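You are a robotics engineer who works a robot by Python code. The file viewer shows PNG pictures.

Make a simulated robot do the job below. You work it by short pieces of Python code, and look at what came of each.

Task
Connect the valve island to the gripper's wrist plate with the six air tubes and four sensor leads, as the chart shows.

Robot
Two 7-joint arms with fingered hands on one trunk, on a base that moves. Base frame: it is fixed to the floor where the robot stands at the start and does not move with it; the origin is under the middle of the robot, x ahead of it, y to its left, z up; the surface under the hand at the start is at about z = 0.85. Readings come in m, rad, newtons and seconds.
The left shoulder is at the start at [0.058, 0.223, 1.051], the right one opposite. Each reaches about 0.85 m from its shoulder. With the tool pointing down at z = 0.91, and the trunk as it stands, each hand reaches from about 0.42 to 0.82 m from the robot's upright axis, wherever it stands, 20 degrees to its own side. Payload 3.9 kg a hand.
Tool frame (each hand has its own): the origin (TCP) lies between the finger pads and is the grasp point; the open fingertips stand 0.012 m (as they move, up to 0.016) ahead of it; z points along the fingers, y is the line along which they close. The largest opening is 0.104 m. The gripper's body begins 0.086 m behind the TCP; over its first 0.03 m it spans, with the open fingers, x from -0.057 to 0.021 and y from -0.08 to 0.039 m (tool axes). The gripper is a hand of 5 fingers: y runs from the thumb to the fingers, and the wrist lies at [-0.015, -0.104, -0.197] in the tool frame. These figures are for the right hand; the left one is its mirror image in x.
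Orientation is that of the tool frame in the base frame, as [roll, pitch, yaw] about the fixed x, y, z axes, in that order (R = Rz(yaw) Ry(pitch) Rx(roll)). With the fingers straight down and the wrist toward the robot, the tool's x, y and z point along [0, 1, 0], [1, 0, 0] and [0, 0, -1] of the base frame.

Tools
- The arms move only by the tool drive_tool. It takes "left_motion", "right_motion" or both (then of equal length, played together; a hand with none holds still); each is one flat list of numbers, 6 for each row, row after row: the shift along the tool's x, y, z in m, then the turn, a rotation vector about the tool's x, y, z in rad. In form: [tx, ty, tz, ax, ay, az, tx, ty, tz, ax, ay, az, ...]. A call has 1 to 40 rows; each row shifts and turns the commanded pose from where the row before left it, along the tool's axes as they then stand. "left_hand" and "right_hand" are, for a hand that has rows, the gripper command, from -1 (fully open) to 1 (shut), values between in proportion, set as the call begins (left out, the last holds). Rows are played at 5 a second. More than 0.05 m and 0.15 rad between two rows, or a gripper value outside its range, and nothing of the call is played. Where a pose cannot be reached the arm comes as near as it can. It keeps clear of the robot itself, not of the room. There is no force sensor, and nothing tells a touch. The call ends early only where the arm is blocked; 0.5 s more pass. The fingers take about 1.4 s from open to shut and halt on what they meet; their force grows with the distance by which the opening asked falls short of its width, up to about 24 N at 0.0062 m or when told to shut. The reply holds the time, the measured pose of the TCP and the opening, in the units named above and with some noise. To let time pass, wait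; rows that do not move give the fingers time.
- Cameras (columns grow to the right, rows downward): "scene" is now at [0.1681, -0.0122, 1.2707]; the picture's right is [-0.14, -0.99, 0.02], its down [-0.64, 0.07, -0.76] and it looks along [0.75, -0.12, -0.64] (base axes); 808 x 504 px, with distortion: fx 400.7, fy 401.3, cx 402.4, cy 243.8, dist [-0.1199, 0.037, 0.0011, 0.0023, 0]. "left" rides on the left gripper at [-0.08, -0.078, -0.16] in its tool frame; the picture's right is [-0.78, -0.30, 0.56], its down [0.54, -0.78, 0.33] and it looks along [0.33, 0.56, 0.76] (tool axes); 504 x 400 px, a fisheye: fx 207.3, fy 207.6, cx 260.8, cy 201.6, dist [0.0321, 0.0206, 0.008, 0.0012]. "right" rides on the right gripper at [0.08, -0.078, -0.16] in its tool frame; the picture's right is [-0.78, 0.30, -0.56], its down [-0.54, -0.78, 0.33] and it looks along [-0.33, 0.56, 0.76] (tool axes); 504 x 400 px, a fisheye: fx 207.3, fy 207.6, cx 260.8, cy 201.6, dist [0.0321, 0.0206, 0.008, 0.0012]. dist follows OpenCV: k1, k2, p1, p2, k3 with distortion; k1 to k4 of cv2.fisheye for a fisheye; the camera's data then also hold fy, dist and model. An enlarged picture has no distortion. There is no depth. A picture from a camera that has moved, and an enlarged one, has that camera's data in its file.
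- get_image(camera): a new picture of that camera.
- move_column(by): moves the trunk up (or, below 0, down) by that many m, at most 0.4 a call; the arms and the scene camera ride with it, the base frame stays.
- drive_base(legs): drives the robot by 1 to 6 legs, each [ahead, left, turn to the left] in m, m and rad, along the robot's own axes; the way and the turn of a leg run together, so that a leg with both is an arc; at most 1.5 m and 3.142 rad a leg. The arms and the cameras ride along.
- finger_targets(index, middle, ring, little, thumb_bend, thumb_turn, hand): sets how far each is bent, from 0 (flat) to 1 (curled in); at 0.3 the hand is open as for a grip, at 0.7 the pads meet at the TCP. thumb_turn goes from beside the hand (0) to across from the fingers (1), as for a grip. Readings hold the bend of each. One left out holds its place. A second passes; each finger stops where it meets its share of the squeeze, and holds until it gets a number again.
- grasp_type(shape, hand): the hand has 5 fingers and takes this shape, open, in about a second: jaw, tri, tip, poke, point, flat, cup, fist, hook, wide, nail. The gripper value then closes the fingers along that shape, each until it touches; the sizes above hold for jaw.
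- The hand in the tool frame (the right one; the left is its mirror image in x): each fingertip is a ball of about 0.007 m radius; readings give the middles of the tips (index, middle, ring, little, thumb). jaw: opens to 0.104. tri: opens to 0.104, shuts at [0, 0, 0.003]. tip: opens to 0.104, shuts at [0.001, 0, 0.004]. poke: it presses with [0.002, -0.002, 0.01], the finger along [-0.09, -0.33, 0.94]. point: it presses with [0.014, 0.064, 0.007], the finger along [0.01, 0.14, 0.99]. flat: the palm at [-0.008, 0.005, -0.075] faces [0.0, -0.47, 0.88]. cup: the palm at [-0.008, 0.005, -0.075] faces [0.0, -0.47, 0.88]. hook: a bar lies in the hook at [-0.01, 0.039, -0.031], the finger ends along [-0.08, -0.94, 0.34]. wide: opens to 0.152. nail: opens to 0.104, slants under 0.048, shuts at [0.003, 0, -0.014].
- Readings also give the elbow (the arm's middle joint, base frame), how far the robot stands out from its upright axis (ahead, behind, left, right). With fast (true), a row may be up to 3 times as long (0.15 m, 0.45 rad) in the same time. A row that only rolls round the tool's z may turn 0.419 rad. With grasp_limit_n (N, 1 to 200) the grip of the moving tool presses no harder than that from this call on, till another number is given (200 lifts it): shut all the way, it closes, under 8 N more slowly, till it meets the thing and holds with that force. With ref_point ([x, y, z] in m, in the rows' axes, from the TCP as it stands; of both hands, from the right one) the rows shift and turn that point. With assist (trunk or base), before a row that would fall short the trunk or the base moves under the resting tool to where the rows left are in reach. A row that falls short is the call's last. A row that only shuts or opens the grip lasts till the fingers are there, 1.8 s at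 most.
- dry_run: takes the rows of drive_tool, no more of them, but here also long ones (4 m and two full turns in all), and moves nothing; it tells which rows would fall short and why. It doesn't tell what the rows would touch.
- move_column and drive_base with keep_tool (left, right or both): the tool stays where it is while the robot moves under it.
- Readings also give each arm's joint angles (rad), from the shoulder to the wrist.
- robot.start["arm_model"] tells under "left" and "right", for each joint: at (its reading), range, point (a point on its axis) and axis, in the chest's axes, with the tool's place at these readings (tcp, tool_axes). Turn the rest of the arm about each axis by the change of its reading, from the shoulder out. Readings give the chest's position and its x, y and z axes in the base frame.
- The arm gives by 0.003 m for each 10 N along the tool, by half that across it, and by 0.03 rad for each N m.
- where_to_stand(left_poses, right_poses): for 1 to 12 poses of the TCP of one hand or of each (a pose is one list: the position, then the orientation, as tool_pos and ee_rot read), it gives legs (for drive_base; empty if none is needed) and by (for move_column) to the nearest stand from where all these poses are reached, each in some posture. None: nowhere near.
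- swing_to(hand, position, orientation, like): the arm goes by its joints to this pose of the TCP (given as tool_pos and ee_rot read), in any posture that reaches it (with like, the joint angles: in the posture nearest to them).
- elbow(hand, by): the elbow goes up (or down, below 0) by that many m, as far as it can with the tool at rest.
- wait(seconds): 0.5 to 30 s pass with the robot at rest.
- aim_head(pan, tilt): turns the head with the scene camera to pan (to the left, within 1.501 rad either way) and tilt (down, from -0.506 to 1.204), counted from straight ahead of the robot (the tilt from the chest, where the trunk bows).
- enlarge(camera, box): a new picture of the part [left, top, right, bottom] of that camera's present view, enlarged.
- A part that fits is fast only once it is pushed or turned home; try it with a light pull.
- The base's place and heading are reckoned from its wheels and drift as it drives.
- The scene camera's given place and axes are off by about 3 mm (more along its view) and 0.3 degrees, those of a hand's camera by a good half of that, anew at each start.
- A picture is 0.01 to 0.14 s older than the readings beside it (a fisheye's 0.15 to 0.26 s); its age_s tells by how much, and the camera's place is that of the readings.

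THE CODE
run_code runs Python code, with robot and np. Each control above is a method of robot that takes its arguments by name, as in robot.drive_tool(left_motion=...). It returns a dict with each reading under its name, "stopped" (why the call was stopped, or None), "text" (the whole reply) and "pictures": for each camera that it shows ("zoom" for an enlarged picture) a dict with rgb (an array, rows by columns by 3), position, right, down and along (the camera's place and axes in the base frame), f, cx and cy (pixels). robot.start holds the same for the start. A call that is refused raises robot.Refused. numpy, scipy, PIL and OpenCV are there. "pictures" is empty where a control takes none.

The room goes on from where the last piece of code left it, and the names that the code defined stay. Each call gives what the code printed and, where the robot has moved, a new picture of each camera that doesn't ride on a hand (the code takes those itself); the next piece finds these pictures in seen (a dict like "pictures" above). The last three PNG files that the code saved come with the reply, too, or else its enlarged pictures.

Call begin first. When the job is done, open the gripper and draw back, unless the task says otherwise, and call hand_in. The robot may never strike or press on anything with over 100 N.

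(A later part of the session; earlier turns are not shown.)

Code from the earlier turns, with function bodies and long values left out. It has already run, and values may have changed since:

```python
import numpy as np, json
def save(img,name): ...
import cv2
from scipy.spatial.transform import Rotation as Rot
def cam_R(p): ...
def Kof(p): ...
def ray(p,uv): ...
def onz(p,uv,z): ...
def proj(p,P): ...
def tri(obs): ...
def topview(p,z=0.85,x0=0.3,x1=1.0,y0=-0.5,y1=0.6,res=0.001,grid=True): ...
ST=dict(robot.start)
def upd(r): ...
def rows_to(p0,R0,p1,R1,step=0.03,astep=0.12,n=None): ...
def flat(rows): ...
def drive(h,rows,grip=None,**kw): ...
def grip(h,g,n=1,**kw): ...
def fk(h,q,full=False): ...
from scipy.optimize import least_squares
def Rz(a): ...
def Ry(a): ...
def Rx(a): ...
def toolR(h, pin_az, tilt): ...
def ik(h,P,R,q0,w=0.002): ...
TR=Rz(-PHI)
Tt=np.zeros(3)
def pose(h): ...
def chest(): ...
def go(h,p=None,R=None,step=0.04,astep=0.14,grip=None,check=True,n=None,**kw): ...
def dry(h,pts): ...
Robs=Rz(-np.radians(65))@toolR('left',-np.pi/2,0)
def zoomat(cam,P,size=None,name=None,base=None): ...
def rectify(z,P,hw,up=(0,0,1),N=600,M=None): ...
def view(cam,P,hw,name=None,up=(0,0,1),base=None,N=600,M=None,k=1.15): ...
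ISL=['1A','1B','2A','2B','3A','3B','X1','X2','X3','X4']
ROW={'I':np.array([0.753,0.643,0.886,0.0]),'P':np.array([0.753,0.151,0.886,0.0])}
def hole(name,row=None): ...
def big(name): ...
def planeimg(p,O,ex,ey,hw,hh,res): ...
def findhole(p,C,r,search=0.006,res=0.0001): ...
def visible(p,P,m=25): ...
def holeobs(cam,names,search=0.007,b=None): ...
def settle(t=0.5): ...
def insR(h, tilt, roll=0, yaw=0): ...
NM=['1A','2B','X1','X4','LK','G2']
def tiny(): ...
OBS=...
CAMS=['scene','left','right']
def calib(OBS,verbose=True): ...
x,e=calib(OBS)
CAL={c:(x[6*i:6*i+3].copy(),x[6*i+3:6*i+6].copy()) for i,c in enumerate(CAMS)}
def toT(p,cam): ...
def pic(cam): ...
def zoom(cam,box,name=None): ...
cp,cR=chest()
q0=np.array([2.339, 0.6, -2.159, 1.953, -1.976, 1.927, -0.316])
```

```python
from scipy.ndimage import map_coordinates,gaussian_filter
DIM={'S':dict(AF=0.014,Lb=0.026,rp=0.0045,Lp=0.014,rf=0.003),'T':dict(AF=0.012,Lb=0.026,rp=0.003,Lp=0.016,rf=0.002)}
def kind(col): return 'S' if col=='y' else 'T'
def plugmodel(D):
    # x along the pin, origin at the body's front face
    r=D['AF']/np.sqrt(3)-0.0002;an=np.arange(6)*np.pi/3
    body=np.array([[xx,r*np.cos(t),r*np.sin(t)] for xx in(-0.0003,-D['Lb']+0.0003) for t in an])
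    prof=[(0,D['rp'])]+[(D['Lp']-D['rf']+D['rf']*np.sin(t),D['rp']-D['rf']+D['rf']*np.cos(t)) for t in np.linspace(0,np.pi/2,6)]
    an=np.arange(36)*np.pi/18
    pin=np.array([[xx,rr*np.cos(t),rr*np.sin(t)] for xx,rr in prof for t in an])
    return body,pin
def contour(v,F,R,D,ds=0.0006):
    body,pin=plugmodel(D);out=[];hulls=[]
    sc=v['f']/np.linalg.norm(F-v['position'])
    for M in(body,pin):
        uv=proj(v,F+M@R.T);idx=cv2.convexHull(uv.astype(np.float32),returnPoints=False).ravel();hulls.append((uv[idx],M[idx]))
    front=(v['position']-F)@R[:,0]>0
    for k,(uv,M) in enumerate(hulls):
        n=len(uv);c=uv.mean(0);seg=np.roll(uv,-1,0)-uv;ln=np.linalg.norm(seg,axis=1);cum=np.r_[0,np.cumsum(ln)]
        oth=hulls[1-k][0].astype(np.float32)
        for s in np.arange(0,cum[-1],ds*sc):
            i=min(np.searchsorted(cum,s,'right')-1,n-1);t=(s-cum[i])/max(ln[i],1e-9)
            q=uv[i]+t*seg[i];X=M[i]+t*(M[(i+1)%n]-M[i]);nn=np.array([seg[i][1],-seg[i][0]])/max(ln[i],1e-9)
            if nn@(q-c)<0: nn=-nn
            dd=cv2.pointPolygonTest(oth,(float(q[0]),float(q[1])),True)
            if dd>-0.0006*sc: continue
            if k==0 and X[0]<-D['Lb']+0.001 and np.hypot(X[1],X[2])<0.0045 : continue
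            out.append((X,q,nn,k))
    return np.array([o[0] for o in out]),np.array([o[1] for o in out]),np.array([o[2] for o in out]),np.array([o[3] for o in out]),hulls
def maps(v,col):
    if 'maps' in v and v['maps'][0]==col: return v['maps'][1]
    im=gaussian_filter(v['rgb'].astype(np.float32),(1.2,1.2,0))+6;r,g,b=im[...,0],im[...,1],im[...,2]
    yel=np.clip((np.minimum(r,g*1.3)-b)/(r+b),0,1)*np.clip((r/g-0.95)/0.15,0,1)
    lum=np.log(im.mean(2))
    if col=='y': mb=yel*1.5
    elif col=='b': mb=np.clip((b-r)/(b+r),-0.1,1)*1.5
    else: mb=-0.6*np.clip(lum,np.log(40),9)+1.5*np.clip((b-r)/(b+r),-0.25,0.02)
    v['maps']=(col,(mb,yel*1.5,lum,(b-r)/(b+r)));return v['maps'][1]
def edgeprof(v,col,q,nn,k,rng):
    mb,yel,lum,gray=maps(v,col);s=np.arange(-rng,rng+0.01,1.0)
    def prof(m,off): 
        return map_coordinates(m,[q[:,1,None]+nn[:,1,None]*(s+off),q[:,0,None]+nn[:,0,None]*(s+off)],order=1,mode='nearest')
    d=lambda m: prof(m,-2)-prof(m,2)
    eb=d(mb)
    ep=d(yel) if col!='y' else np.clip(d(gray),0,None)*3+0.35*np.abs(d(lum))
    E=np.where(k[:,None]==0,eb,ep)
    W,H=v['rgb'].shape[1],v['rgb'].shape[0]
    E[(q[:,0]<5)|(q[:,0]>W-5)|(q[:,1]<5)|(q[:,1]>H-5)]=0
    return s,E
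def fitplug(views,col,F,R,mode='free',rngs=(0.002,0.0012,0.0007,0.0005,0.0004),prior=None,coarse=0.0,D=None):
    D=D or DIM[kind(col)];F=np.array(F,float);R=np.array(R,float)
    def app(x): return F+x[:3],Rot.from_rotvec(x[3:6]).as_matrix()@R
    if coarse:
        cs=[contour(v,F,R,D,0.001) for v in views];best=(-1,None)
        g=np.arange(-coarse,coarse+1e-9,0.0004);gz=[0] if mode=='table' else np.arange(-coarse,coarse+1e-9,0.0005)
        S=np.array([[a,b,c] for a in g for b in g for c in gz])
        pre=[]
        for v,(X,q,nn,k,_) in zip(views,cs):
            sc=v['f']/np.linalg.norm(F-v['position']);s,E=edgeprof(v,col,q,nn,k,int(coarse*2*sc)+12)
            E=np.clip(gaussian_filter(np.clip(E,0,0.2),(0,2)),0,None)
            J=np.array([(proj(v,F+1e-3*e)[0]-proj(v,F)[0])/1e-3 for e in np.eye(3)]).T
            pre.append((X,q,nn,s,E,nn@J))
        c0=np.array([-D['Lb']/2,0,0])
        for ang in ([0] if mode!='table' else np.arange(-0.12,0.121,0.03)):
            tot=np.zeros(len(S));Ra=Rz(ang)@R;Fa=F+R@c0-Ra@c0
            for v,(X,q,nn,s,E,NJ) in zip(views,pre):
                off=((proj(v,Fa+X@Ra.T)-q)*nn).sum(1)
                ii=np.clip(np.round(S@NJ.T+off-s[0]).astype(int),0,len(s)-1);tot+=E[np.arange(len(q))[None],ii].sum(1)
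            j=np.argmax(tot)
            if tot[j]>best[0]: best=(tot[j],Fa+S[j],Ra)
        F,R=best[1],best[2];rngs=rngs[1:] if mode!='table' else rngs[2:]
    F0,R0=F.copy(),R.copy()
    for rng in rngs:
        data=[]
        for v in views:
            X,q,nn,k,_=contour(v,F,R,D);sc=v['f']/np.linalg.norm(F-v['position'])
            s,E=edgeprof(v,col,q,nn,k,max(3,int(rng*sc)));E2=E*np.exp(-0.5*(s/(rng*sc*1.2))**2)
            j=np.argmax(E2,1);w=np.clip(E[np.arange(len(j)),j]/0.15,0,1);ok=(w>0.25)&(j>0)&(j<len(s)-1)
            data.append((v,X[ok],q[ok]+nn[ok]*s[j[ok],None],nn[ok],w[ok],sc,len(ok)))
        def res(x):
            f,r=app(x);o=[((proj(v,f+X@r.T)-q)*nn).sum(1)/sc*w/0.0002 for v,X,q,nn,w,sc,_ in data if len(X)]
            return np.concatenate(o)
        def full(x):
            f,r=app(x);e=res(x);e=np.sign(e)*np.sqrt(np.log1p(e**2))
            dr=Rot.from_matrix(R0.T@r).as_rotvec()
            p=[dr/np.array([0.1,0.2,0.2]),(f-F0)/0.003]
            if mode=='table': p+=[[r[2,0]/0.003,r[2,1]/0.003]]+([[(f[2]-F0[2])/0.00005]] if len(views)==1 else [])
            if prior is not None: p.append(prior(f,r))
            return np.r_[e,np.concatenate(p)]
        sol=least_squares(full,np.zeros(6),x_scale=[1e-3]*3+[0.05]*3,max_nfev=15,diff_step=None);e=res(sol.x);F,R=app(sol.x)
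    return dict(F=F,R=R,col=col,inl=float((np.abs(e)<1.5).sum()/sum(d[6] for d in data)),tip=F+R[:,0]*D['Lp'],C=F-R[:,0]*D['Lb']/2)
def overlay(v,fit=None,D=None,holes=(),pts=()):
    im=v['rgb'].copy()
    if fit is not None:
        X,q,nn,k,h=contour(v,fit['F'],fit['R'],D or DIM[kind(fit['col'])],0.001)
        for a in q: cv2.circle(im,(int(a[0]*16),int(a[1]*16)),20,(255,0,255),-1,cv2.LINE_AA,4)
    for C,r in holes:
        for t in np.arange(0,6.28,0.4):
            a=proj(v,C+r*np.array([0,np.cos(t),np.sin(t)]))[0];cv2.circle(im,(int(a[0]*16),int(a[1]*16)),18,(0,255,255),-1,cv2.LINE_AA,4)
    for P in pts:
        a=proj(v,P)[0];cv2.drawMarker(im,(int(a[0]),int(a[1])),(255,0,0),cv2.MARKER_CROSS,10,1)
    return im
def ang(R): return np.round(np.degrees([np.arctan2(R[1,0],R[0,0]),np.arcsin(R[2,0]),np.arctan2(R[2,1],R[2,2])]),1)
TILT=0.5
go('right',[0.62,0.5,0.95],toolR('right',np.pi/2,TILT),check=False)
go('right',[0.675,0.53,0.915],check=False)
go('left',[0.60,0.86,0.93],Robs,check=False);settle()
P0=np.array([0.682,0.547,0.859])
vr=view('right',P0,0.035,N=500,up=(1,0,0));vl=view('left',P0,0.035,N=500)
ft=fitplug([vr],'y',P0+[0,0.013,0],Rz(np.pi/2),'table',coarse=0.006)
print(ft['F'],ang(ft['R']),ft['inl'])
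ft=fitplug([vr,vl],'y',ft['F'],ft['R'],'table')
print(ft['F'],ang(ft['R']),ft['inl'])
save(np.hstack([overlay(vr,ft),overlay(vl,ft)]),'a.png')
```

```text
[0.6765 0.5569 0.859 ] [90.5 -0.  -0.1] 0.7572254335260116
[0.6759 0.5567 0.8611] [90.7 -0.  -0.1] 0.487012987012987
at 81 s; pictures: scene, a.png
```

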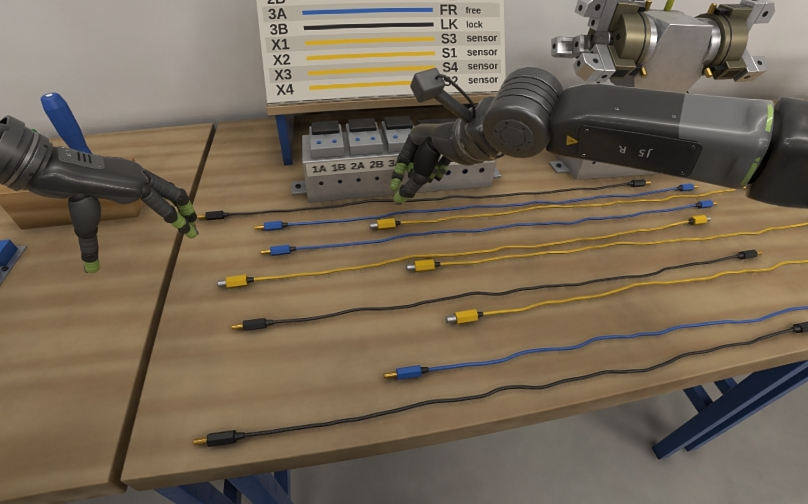

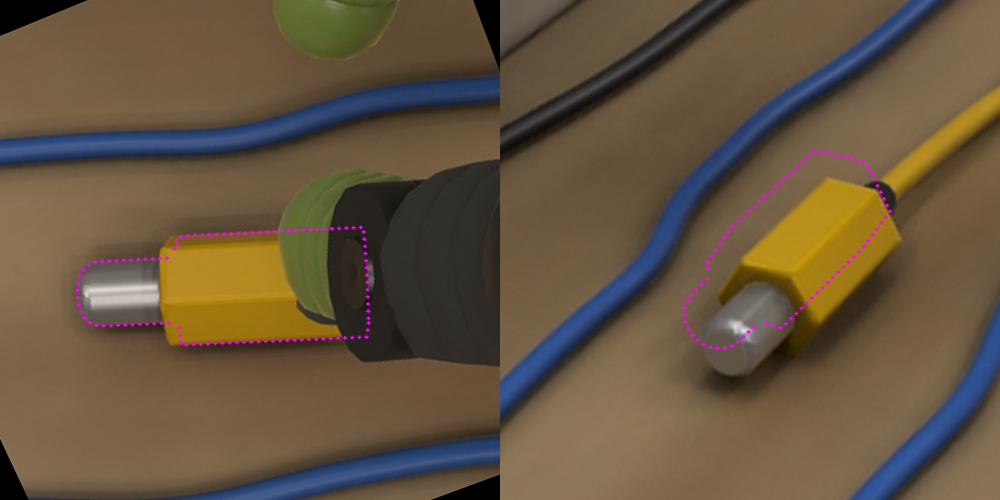

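```python
DIM['S']['Lp']=0.012
def trifit(views,col,F,R,coarse=0.006):
    fs=[fitplug([v],col,F,R,'table',coarse=coarse) for v in views]
    X,e=tri([(v,proj(v,f['F'])[0]) for v,f in zip(views,fs)])
    return fs,X,[np.linalg.norm(ee)/v['f']*np.linalg.norm(X-v['position']) for ee,v in zip(e,views)]
vs=view('scene',P0,0.035,N=500)
fs,X,e=trifit([vr,vl,vs],'y',ft['F']*[1,1,0]+[0.001,0,0.857],Rz(np.pi/2))
for f in fs: print(f['F'],ang(f['R']),f['inl'])
print(X,e)
save(np.hstack([overlay(v,f) for v,f in zip([vr,vl,vs],fs)]),'a.png')
```

```text
[0.6771 0.5593 0.857 ] [90.3  0.  -0.1] 0.7485029940119761
[0.674  0.5568 0.857 ] [91.1 -0.1 -0. ] 0.8473282442748091
[0.6773 0.5571 0.857 ] [91.2  0.   0.1] 0.8493975903614458
[0.675  0.5581 0.8586] [np.float64(0.00180736571781532), np.float64(0.0018381910221311245), np.float64(0.0007465242312123414)]
at 81 s; pictures: a.png
```

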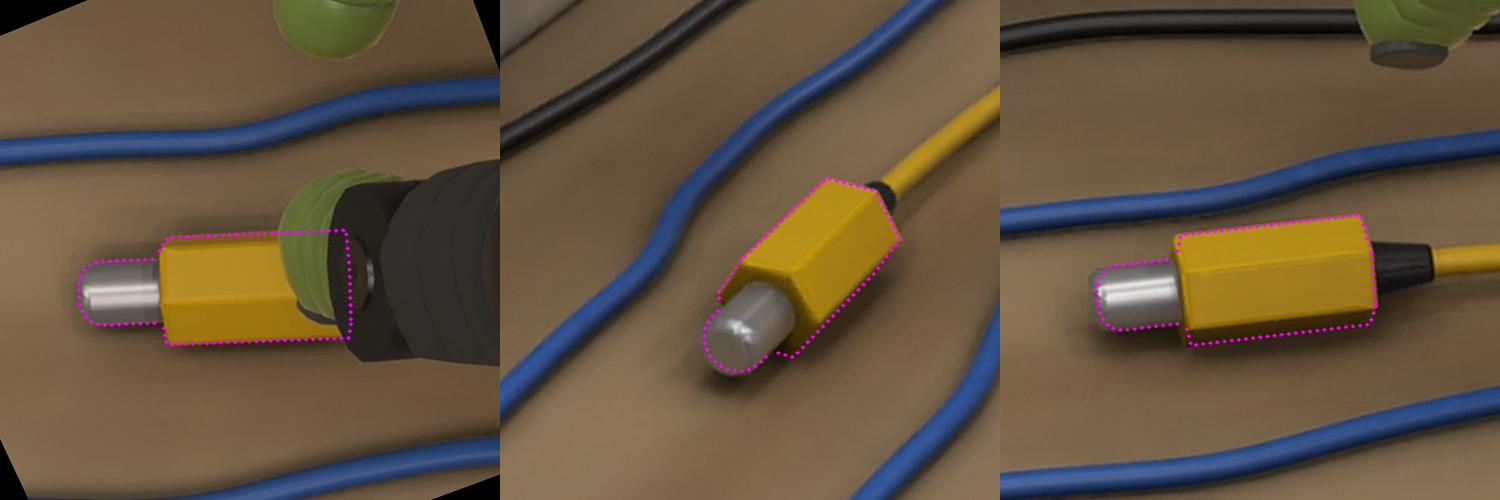

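```python
DIM['S']['Lb']=0.027
print(onz(vr,[(255,136),(290,122),(255,490)],0.8525))
# small-move test with commanded pose tracking
p0,R0=pose('right');print(p0,ST['right_grip_width'])
cum=np.zeros(3)
for d in ([0,0,-0.002],[0,0,-0.002],[0,0,-0.001],[0,0,-0.001],[0,0,0.001],[0,0,0.001],[0.001,0,0],[0.001,0,0],[0,0.001,0],[0,0.001,0],[0,0,0],[0,0,0]):
    d=np.array(d);cum+=d
    drive('right',[np.r_[R0.T@d,0,0,0]])
    p1,R1=pose('right');print(cum*1000,(p1-p0)*1000,Rot.from_matrix(R1@R0.T).as_rotvec()*1000,ST['time'])
tiny()
```

```text
[[0.7018 0.547  0.8525]
 [0.7038 0.5418 0.8525]
 [0.6493 0.547  0.8525]]
[0.6788 0.5276 0.9196] 0.0134
[ 0.  0. -2.] [-2.7069  2.3394 -3.8   ] [0. 0. 0.] 82.0
[ 0.  0. -4.] [-3.2308 -0.045  -6.8   ] [0. 0. 0.] 82.5
[ 0.  0. -5.] [-2.4692 -0.053  -8.1   ] [0. 0. 0.] 83.0
[ 0.  0. -6.] [-2.107   1.9392 -9.2   ] [0. 0. 0.] 83.5
[ 0.  0. -5.] [-2.7533  1.6702 -8.9   ] [0. 0. 0.] 84.0
[ 0.  0. -4.] [-2.8456  1.6318 -8.8   ] [0. 0. 0.] 84.2
[ 1.  0. -4.] [-1.5381  1.0928 -8.5   ] [0. 0. 0.] 84.8
[ 2.  0. -4.] [-1.6613  0.6083 -8.5   ] [0. 0. 0.] 85.1
[ 2.  1. -4.] [ 0.1003  0.8    -7.9   ] [0. 0. 0.] 85.6
[ 2.  2. -4.] [-0.6988  3.5002 -5.9   ] [0. 0. 0.] 86.1
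[ 2.  2. -4.] [-0.6988  3.5002 -6.1   ] [0. 0. 0.] 86.4
[ 2.  2. -4.] [-0.7372  3.5926 -6.3   ] [0. 0. 0.] 86.7
at 87 s; pictures: scene, a.png
```

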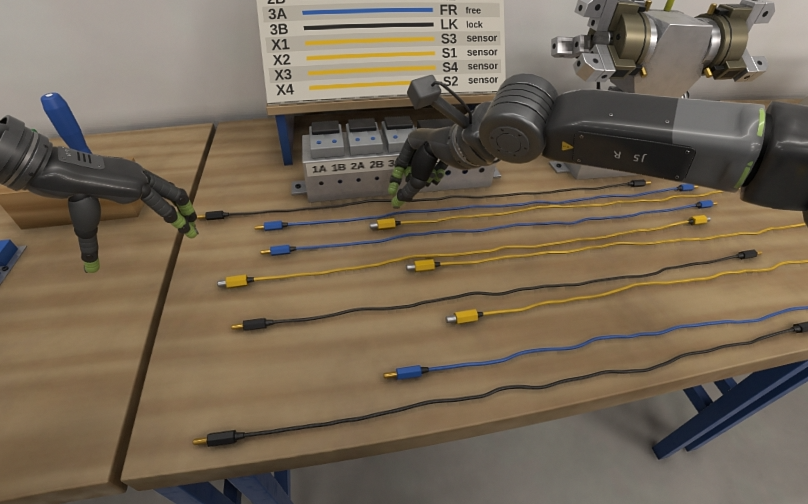

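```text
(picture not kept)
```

```python
def fkT(h):
    cp,cR=chest();P,Rt=fk(h,ST[h+'_joint angles']);return cp+cR@P,cR@Rt
def probe():
    v=view('right',P0,0.035,N=500,up=(1,0,0))
    f=fitplug([v],'y',fs[0]['F'],Rz(np.pi/2),'table',coarse=0.006)
    return v,f
v0,f0=probe();p0,R0=pose('right');k0=fkT('right')[0];cum=np.zeros(3)
for d in ([0.002,0,0],[0.002,0,0],[0.001,0,0],[-0.001,0,0],[-0.001,0,0],[0,0.001,0],[0,0.001,0],[0,-0.001,0],[0,-0.003,0],[-0.003,0.002,0],[0,0,0]):
    d=np.array(d);cum+=d
    drive('right',[np.r_[R0.T@d,0,0,0]]);settle()
    p1,R1=pose('right');v,f=probe()
    true=(v['position']-v0['position'])-(f['F']-f0['F'])
    print(cum*1000,'read',np.round((p1-p0)*1000,1),'cam',np.round((v['position']-v0['position'])*1000,1),'fk',np.round((fkT('right')[0]-k0)*1000,1),'seen',np.round(true[:2]*1000,1),ST['right_ee_rot'])
tiny()
```

```text
[2. 0. 0.] read [2.6 0.4 0. ] cam [ 2.3 -0.   0.6] fk [ 2.3 -0.1 -0.3] seen [2.9 0.8] [3.141, -0.501, 1.182]
[4. 0. 0.] read [ 5.1 -1.7 -0.3] cam [ 3.4 -0.3  0.7] fk [ 4.1  0.1 -0.6] seen [ 4.4 -0.1] [3.141, -0.501, 1.182]
[5. 0. 0.] read [ 5.3 -0.8 -0.7] cam [ 4.  -2.   0.9] fk [ 4.9 -0.5 -1. ] seen [ 5.3 -0.8] [3.141, -0.501, 1.182]
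[4. 0. 0.] read [ 4.8 -2.7 -1.4] cam [ 3.3 -1.9 -0.4] fk [ 3.9 -1.  -0.4] seen [ 4.4 -1. ] [3.141, -0.501, 1.182]
[3. 0. 0.] read [ 3.2 -1.1 -0.9] cam [ 2.3 -1.8  0.1] fk [ 3.4 -0.4 -0.6] seen [ 3.3 -0.2] [3.141, -0.501, 1.182]
[3. 1. 0.] read [ 4.1 -0.4 -2. ] cam [ 1.4 -1.1 -0.7] fk [ 3.4  0.4 -0.6] seen [3.7 0.2] [3.141, -0.501, 1.182]
[3. 2. 0.] read [ 3.3  1.4 -0.5] cam [2.1 1.  0.1] fk [ 2.6 -0.1 -0.3] seen [3.7 2. ] [3.141, -0.501, 1.182]
[3. 1. 0.] read [ 3.6  0.5 -0.5] cam [ 1.6 -0.3  0.9] fk [ 2.8 -0.6  0.5] seen [2.8 0.9] [3.141, -0.501, 1.182]
[ 3. -2.  0.] read [ 3.1 -3.6 -1.6] cam [ 2.7 -3.3  0.3] fk [ 3.5 -4.3 -0.2] seen [ 4. -2.] [-3.141, -0.501, 1.182]
[0. 0. 0.] read [ 0.3 -0.5 -1.7] cam [-0.7 -1.1  0.2] fk [-0.1 -2.  -0.1] seen [ 0.4 -0.3] [-3.141, -0.501, 1.182]
[0. 0. 0.] read [ 0.3 -0.5 -1.7] cam [-0.8 -1.   0.1] fk [-0.1 -2.  -0.1] seen [ 0.4 -0.2] [-3.141, -0.501, 1.182]
at 99 s; pictures: scene, a.png
```

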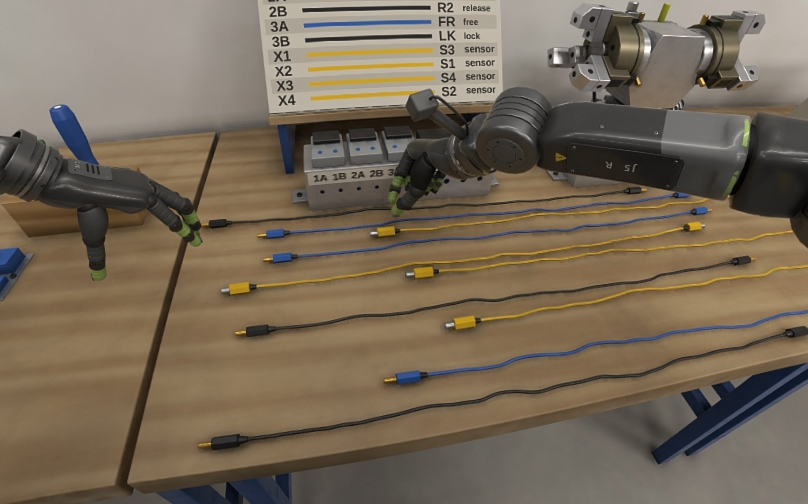

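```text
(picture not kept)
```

```python
EST={}
def meas(h): return TR@np.array(ST[h+'_tool_pos'],float)+Tt, TR@Rot.from_euler('xyz',ST[h+'_ee_rot']).as_matrix()
def resync(h):
    p,R=meas(h);EST[h]=dict(p=p,R=R,vp=0.0012**2,vr=0.003**2)
def pose(h): return EST[h]['p'].copy(),EST[h]['R'].copy()
LAST={}
def drive(h,rows,grip=None,free=True,**kw):
    r=None
    for i in range(0,len(rows),40):
        rr=rows[i:i+40];a={h+'_motion':flat(rr)}
        if grip is not None and i==0: a[h+'_hand']=float(grip)
        r=upd(robot.drive_tool(**a,**kw));E=EST[h];dist=0;turn=0
        for w in rr:
            E['p']=E['p']+E['R']@w[:3];E['R']=E['R']@Rot.from_rotvec(w[3:]).as_matrix();dist+=np.linalg.norm(w[:3]);turn+=np.linalg.norm(w[3:])
        p,R=meas(h);ep=p-E['p'];er=Rot.from_matrix(R@E['R'].T).as_rotvec();LAST[h]=(ep,er)
        if r.get('stopped') or 'short' in r['text'] or 'block' in r['text']:
            print('!!',r.get('stopped'),[l for l in r['text'].split('\n') if 'short' in l or 'block' in l],ep,er);resync(h);break
        if np.linalg.norm(ep)>0.006 or np.linalg.norm(er)>0.03: print('!! off',h,ep,er)
        if free and dist>0.0009:
            E['vp']+=(0.0001+0.002*dist+0.0005*turn)**2;k=E['vp']/(E['vp']+0.0011**2);E['p']=E['p']+k*ep;E['vp']*=1-k
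        if free and turn>0.01:
            E['vr']+=(0.001*turn)**2;k=E['vr']/(E['vr']+0.003**2);E['R']=Rot.from_rotvec(k*er).as_matrix()@E['R'];E['vr']*=1-k
    return r
def go(h,p=None,R=None,step=0.035,astep=0.13,grip=None,n=None,check=None,**kw):
    p0,R0=pose(h)
    p=p0 if p is None else np.array(p,float);R=R0 if R is None else R
    return drive(h,rows_to(p0,R0,p,R,step,astep,n),grip,**kw)
def path(h,pts,step=0.035,astep=0.13,**kw):
    p0,R0=pose(h);rows=[]
    for p,R in pts:
        p=np.array(p,float);R=R0 if R is None else R
        rows+=rows_to(p0,R0,p,R,step,astep);p0,R0=p,R
    return drive(h,rows,**kw)
def by(h,d,**kw): return go(h,pose(h)[0]+np.array(d,float),**kw)
resync('left');resync('right')
MLOG={'left':[],'right':[]}
def logmount(h):
    p=robot.get_image(camera=h)['pictures'][h];P,R=pose(h)
    MLOG[h].append((R.T@(TR@np.array(p['position'])+Tt-P),R.T@TR@cam_R(p)))
for h in('left','right'):
    p0,R0=pose(h)
    for i in range(12):
        s=(-1)**i
        go(h,p0+[0,0.003*s,0.004],Rz(0.02*s)@R0 if i<11 else R0);settle();logmount(h)
    t=np.array([m[0] for m in MLOG[h]]);Rm=Rot.from_matrix([m[1] for m in MLOG[h]]);m=Rm.mean()
    print(h,t[3:].mean(0),t[3:].std(0),(Rm*m.inv()).as_rotvec().std(0));print(m.as_matrix().T)
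tiny()
```

```text
left [-0.0802 -0.0766 -0.1592] [0.0008 0.0009 0.001 ] [0.0027 0.0031 0.0022]
[[-0.7768 -0.295   0.5563]
 [ 0.5337 -0.7773  0.3331]
 [ 0.3342  0.5556  0.7613]]
right [ 0.0812 -0.0774 -0.1605] [0.0007 0.0006 0.0006] [0.0023 0.0024 0.0016]
[[-0.7763  0.2958 -0.5567]
 [-0.5349 -0.7763  0.3334]
 [-0.3335  0.5566  0.7609]]
at 127 s; pictures: scene, a.png
```

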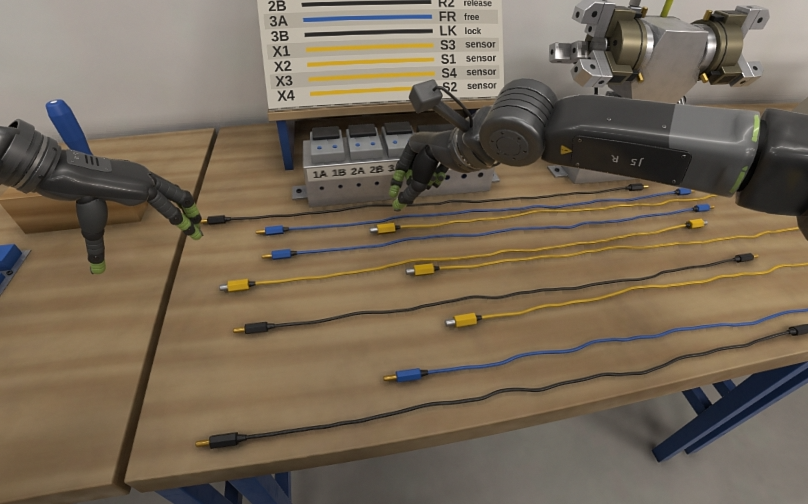

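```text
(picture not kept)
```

```python
def ortho(M):
    U,S,Vt=np.linalg.svd(M);return U@Vt
MOUNT={'right':(np.array([0.0803,-0.0777,-0.160]),ortho(np.array([[-0.7766,0.2954,-0.5565],[-0.5343,-0.7768,0.3332],[-0.3338,0.5561,0.7611]]).T)),
       'left':(np.array([-0.0803,-0.0777,-0.160]),ortho(np.array([[-0.7766,-0.2954,0.5565],[0.5343,-0.7768,0.3332],[0.3338,0.5561,0.7611]]).T))}
def toT(p,cam):
    p=dict(p);p['cam']=cam
    if cam=='scene': pos=TR@np.array(p['position'],float)+Tt;R=TR@cam_R(p)
    else:
        P,Rt=pose(cam);pos=P+Rt@MOUNT[cam][0];R=Rt@MOUNT[cam][1];p['tool']=(P,Rt)
    p['b_position']=TR.T@(pos-Tt);p['b_R']=TR.T@R
    dt,dr=CAL[cam]
    p['position']=pos+R@dt;R=R@Rot.from_rotvec(dr).as_matrix()
    p['right'],p['down'],p['along']=R.T
    return p
ZT=0.8512
def tips(h):
    P,R=pose(h);t=np.array(ST[h+'_fingertips']);return P+t[[0,4]]@R.T
grip('right',0.58,3);settle()
print(ST['right_grip_width'],ST['right_fingertips'])
P0=np.array([0.677,0.546,ZT+0.007])
vr=view('right',P0,0.035,N=500,up=(1,0,0))
ft=fitplug([vr],'y',P0+[0,0.0135,0],Rz(np.pi/2),'table',coarse=0.005)
print(ft['C'],ang(ft['R']),ft['inl'])
az=np.arctan2(ft['R'][1,0],ft['R'][0,0]);Rp=toolR('right',az,TILT)
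tgt=ft['C']-Rp[:,2]*0.0033;tgt[2]=ZT+0.0106
path('right',[(tgt+[0,0,0.025],Rp)]);go('right',tgt+[0,0,0.005],step=0.008);settle()
vr2=view('right',P0,0.035,N=500,up=(1,0,0));vl=view('left',P0,0.035,N=500)
f2=fitplug([vr2],'y',ft['F'],ft['R'],'table',coarse=0.003);print(f2['C'],ang(f2['R']),f2['inl'])
save(np.hstack([overlay(vr,ft,pts=tips('right')),overlay(vr2,f2,pts=tips('right')),overlay(vl,f2,pts=tips('right'))]),'a.png')
```

```text
0.0202 [[0.0008, 0.0168, 0.0042], [-0.0087, -0.004, -0.0474], [-0.0248, -0.0077, -0.0561], [-0.0358, -0.0093, -0.0604], [-0.0002, -0.019, 0.003]]
[0.6757 0.5443 0.8582] [90.6 -0.  -0.2] 0.7411764705882353
[0.6769 0.545  0.8582] [90.2  0.1  0.1] 1.0
at 131 s; pictures: scene, a.png
```

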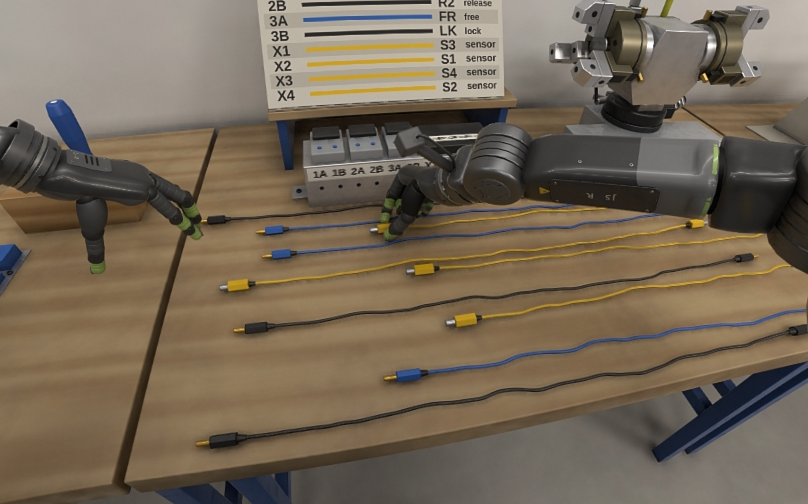

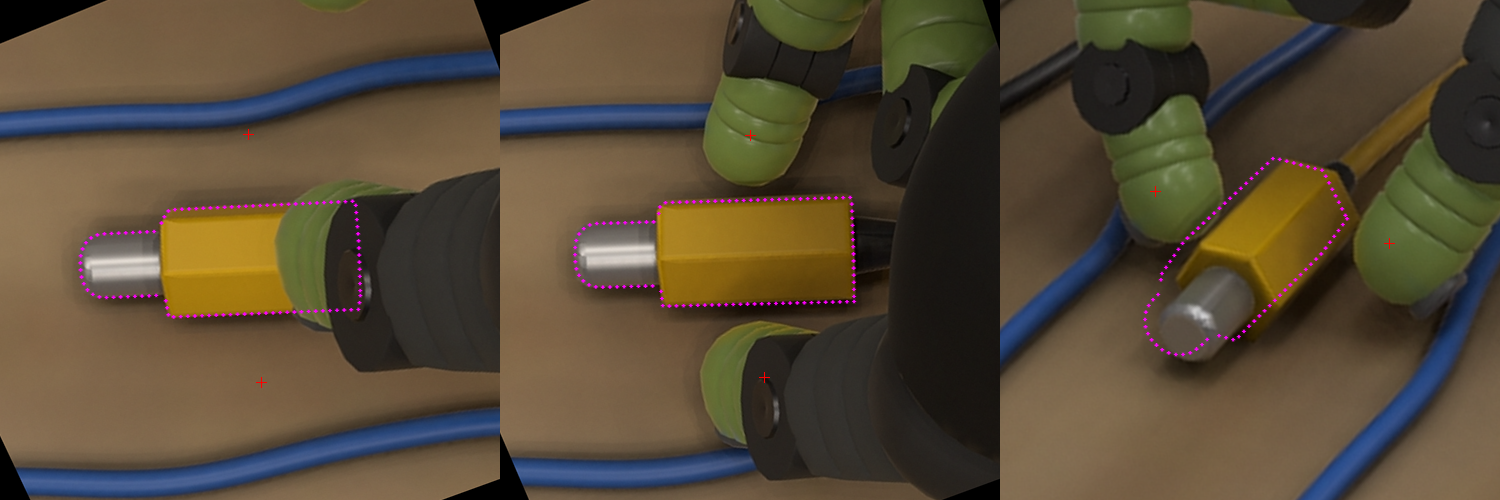

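```python
by('right',[0.0012,0.0005,0])
for i in range(7):
    by('right',[0,0,-0.001],free=False);settle()
    v=view('right',P0,0.035,N=500,up=(1,0,0));f=fitplug([v],'y',f2['F'],f2['R'],'table',rngs=(0.001,0.0006,0.0004))
    print(round(pose('right')[0][2],4),LAST['right'][0],f['C'],ST['right_fingertips'][0],ST['right_fingertips'][4],ST['right_bend'])
vl=view('left',P0,0.035,N=500)
save(np.hstack([overlay(v,f,pts=tips('right')),vl['rgb']]),'a.png')
```

```text
0.8655 [-0.0013  0.0002  0.0001] [0.6762 0.5455 0.8582] [0.0008, 0.0168, 0.0042] [-0.0002, -0.019, 0.003] [0.61, 0.93, 0.95, 0.96, 0.62, 1.0]
0.8645 [-0.0013 -0.0014  0.0002] [0.6765 0.5461 0.8582] [0.0008, 0.0168, 0.0042] [-0.0002, -0.019, 0.003] [0.61, 0.93, 0.95, 0.96, 0.62, 1.0]
0.8635 [-0.0007 -0.0008  0.0009] [0.6765 0.5457 0.8582] [0.0008, 0.0168, 0.0042] [-0.0002, -0.019, 0.003] [0.61, 0.93, 0.95, 0.96, 0.62, 1.0]
0.8625 [0.0001 0.0009 0.0007] [0.6764 0.5453 0.8582] [0.0008, 0.0168, 0.0042] [-0.0002, -0.019, 0.003] [0.61, 0.93, 0.95, 0.96, 0.62, 1.0]
0.8615 [-0.0003 -0.0005  0.002 ] [0.6755 0.5453 0.8582] [0.0008, 0.0168, 0.0042] [-0.0002, -0.019, 0.003] [0.61, 0.93, 0.95, 0.96, 0.62, 1.0]
0.8605 [-0.0002 -0.0006  0.003 ] [0.6755 0.5456 0.8582] [0.0008, 0.0168, 0.0042] [-0.0003, -0.0175, 0.0018] [0.62, 0.93, 0.95, 0.96, 0.61, 1.0]
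0.8595 [-0.0003 -0.0013  0.0028] [0.6769 0.5451 0.8582] [0.0001, 0.0175, 0.0029] [0.0007, -0.016, 0.0026] [0.63, 0.93, 0.96, 0.97, 0.62, 1.0]
at 138 s; pictures: scene, a.png
```

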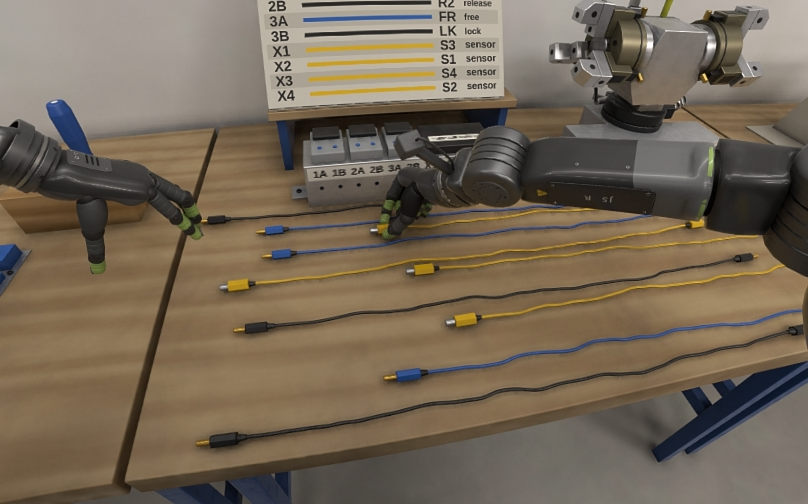

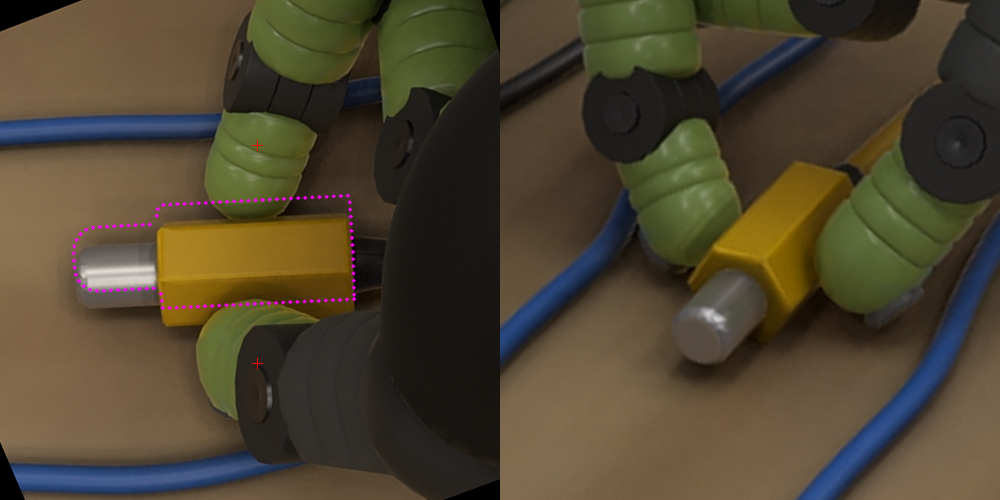

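```python
ZPICK=0.8627
by('right',[0,0,0.0032],free=False);settle()
r=grip('right',1.0,1,grasp_limit_n=14);settle()
print(ST['right_grip_width'],ST['right_fingertips'],ST['right_bend'])
def hv(h,hw=0.03,N=450,cam=None,up=None):
    P,R=pose(h);s=1 if h=='right' else -1
    C=P+R@np.array([s*0.008*np.cos(TILT),0,0.0033+0.008*np.sin(TILT)])
    cam=cam or h
    return view(cam,C,hw,N=N,up=(R[:,1] if cam==h else (0,0,1)) if up is None else up)
a1,a2=hv('right'),hv('right',cam='left')
by('right',[0,0,0.02],step=0.007);settle()
print(ST['right_grip_width'],ST['right_fingertips'],ST['right_bend'])
b1,b2=hv('right'),hv('right',cam='left')
save(np.vstack([np.hstack([a1['rgb'],a2['rgb']]),np.hstack([b1['rgb'],b2['rgb']])]),'a.png')
```

```text
0.0078 [[0.0009, 0.0116, 0.0044], [-0.009, -0.0039, -0.0519], [-0.0243, -0.0065, -0.0605], [-0.0356, -0.0066, -0.0653], [0.0007, -0.0139, 0.003]] [0.66, 0.96, 0.98, 0.99, 0.67, 1.0]
0.0001 [[0.0017, 0.0042, 0.0045], [-0.0094, -0.004, -0.0492], [-0.0249, -0.0079, -0.0567], [-0.0361, -0.0086, -0.0629], [-0.0004, -0.0057, 0.0033]] [0.7, 0.94, 0.96, 0.97, 0.7, 1.0]
at 143 s; pictures: scene, a.png
```

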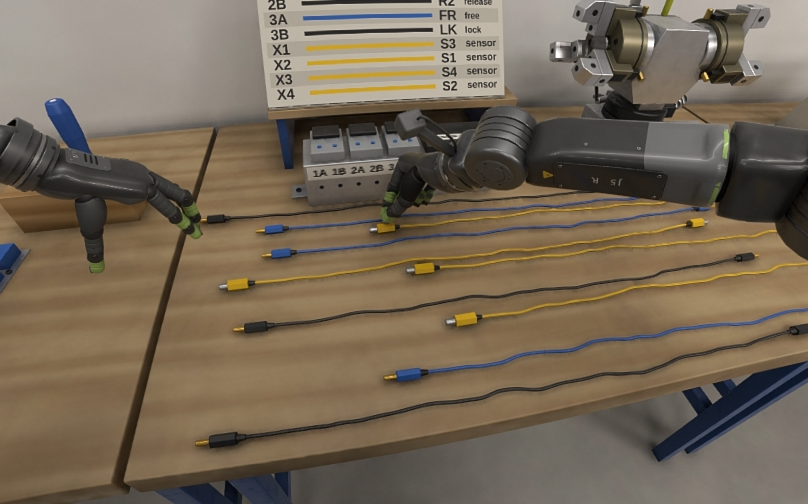

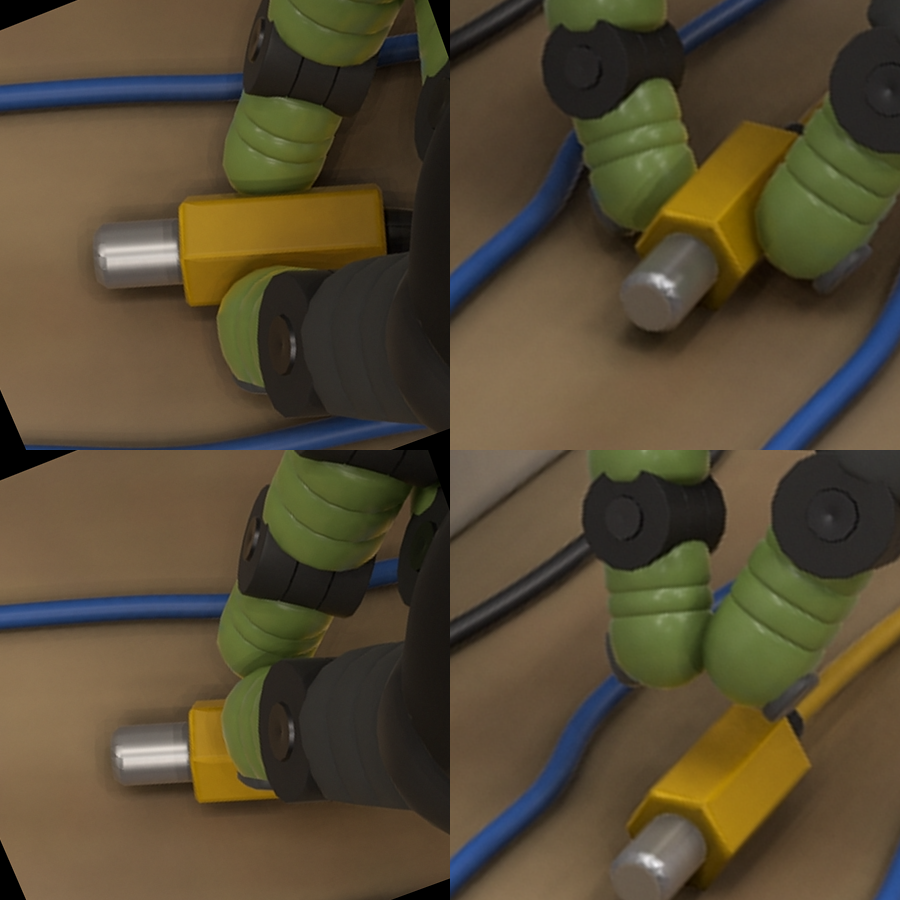

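```python
go('right',[0.62,0.60,0.93],toolR('right',np.pi/2,0),grip=0.5)
upd(robot.grasp_type(shape='nail',hand='right'))
print(meas('right')[0]-pose('right')[0])
go('left',[0.66,0.86,0.90],Rx(0.35)@toolR('left',np.pi,0)@np.eye(3) if False else Robs)
ims=[]
for g in(0.3,0.5,0.62,0.74,0.86):
    grip('right',g,3);settle();print(g,ST['right_grip_width'],ST['right_fingertips'][0],ST['right_fingertips'][4],ST['right_bend'])
    if g in(0.3,0.62,0.86): ims.append(overlay(view('left',pose('right')[0]+[0,0,0.025],0.05,N=450),pts=tips('right')))
print(ST['right_fingertips'])
save(np.hstack(ims),'a.png')
```

```text
[0.0003 0.0009 0.0024]
0.3 0.0365 [0.0019, 0.0251, -0.0138] [0.0014, -0.0258, -0.0145] [0.67, 0.93, 0.95, 0.96, 0.46, 1.0]
0.5 0.0271 [0.0019, 0.0199, -0.014] [0.0019, -0.0208, -0.0148] [0.71, 0.93, 0.95, 0.96, 0.5, 1.0]
0.62 0.0189 [0.0028, 0.017, -0.0139] [0.0018, -0.0175, -0.0152] [0.72, 0.93, 0.95, 0.96, 0.5, 1.0]
0.74 0.0141 [0.0024, 0.0141, -0.0142] [0.0015, -0.0147, -0.0154] [0.73, 0.93, 0.95, 0.96, 0.5, 1.0]
0.86 0.0072 [0.0038, 0.0115, -0.0141] [0.0027, -0.0108, -0.0149] [0.74, 0.93, 0.95, 0.96, 0.5, 1.0]
[[0.0038, 0.0115, -0.0141], [-0.0091, -0.0041, -0.0473], [-0.025, -0.007, -0.056], [-0.0366, -0.0083, -0.0621], [0.0027, -0.0108, -0.0149]]
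at 157 s; pictures: scene, a.png
```

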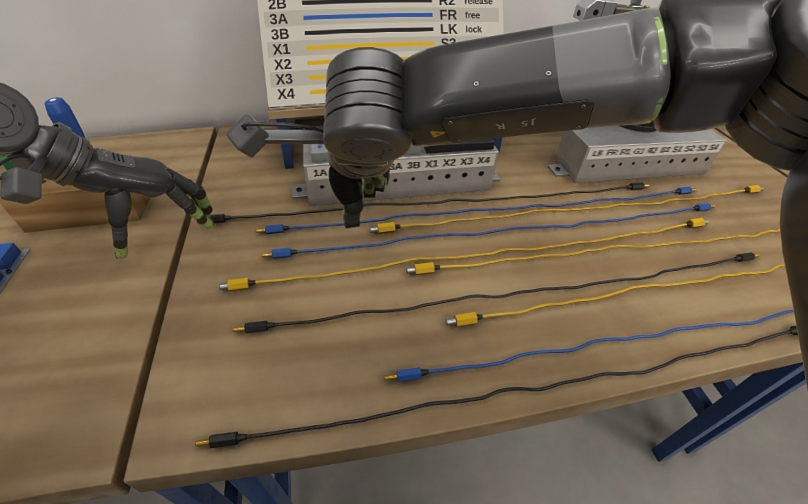

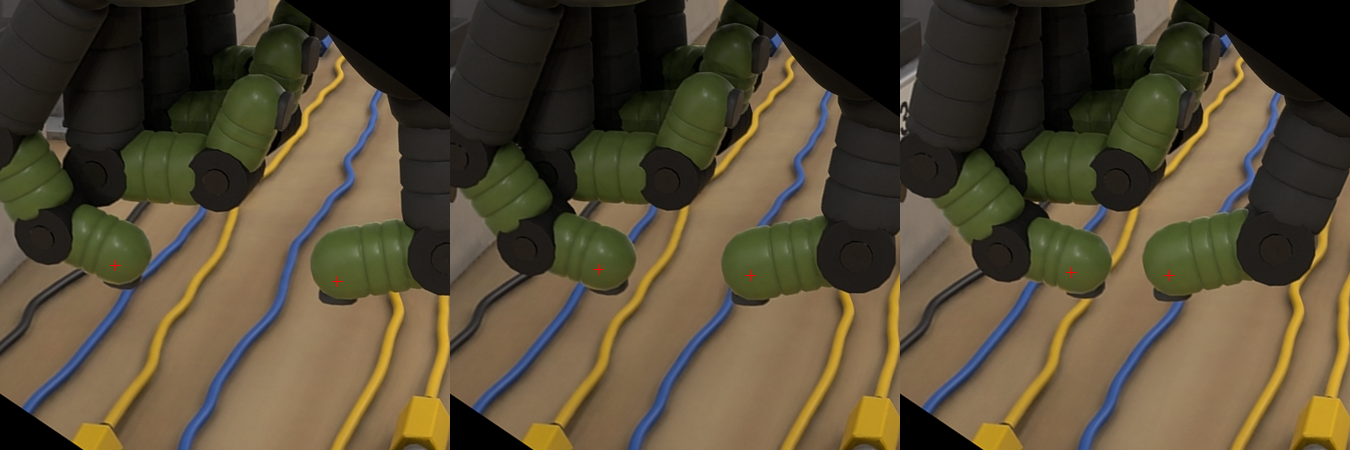

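```python
upd(robot.grasp_type(shape='tip',hand='right'))
go('left',[0.60,0.97,0.95],Rz(-0.2)@Robs)
go('right',[0.523,0.70,0.92],toolR('right',np.pi/2,0.2),grip=0.6);settle()
P0=np.array([0.52,0.733,ZT+0.006])
vr=view('right',P0,0.035,N=500,up=(1,0,0));vl=view('left',P0,0.035,N=500)
fk_=fitplug([vr],'k',P0+[0,0.013,0],Rz(np.pi/2),'table',coarse=0.006);print(fk_['C'],ang(fk_['R']),fk_['inl'])
fl=fitplug([vl],'k',fk_['F'],fk_['R'],'table',coarse=0.005);print(fl['C'],ang(fl['R']),fl['inl'])
save(np.hstack([overlay(vr,fk_),overlay(vl,fl)]),'a.png')
```

```text
[0.519  0.7331 0.8572] [90.4 -0.  -0. ] 0.8977272727272727
[0.5188 0.7342 0.8572] [90.6  0.1  0. ] 0.9624060150375939
at 162 s; pictures: scene, a.png
```

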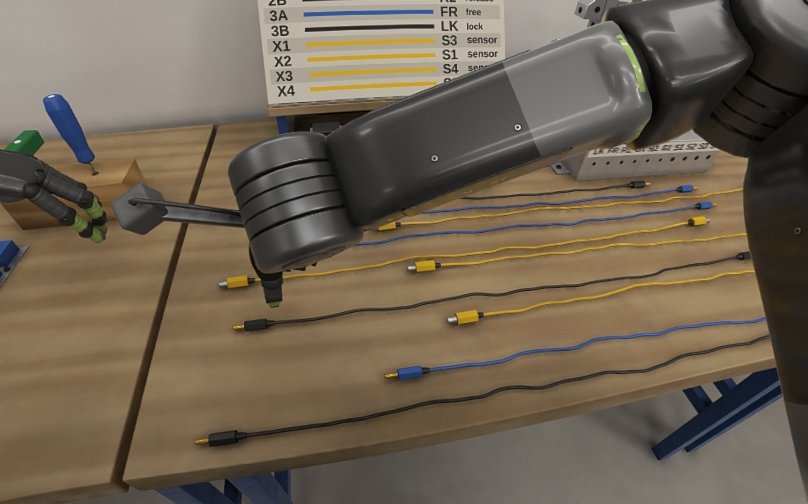

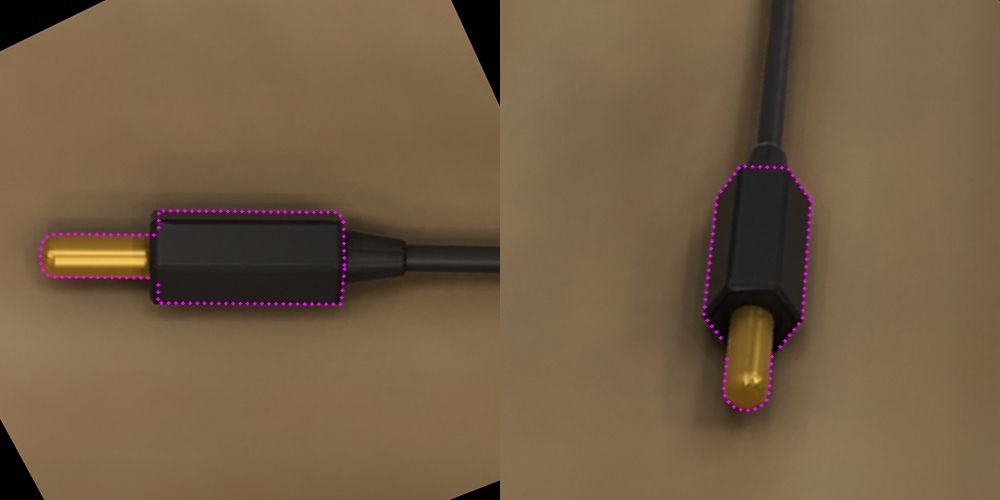

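```python
DIM['T'].update(Lb=0.027,Lp=0.015)
fk_=fitplug([vr],'k',fk_['F']+[0,0.001,0],fk_['R'],'table');print(fk_['C'],fk_['inl'])
Rp=toolR('right',np.arctan2(fk_['R'][1,0],fk_['R'][0,0]),0.15)
tgt=fk_['C']-Rp[:,2]*0.0033;tgt[2]=0.8627
path('right',[(tgt+[0.0008,0,0.02],Rp)]);go('right',tgt+[0.0008,0,0.003],step=0.008);settle()
for i in range(5):
    by('right',[0,0,-0.001],free=False);settle()
    print(round(pose('right')[0][2],4),LAST['right'][0],ST['right_fingertips'][0],ST['right_fingertips'][4])
a0=view('left',P0,0.025,N=450)
grip('right',1.0,1,grasp_limit_n=5);settle()
print(ST['right_grip_width'],ST['right_fingertips'][0],ST['right_fingertips'][4])
a1=view('left',P0,0.025,N=450)
by('right',[0,0,0.012],step=0.004,free=False);settle()
print(ST['right_grip_width'],ST['right_fingertips'][0],ST['right_fingertips'][4])
a2=view('left',P0+[0,0,0.006],0.025,N=450)
save(np.hstack([a0['rgb'],a1['rgb'],a2['rgb']]),'a.png')
```

```text
[0.519  0.7336 0.8572] 0.9485714285714286
0.8646 [-0.0006  0.0013 -0.0013] [0.0, 0.0168, 0.0038] [-0.0006, -0.0177, 0.0028]
0.8636 [ 0.0001  0.0019 -0.0006] [0.0, 0.0168, 0.0038] [-0.0006, -0.0177, 0.0028]
0.8626 [0.0001 0.0019 0.0004] [0.0, 0.0168, 0.0038] [-0.0006, -0.0177, 0.0028]
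0.8616 [0.     0.0022 0.0011] [0.0, 0.0168, 0.0038] [-0.0006, -0.0177, 0.0028]
0.8606 [-0.0008  0.0003  0.0027] [0.0, 0.0168, 0.0038] [-0.0006, -0.0177, 0.0028]
0.0057 [0.0006, 0.0093, 0.0041] [-0.0007, -0.0142, 0.003]
0.0045 [0.0006, 0.0093, 0.0041] [-0.0004, -0.0126, 0.0034]
at 173 s; pictures: scene, a.png
```

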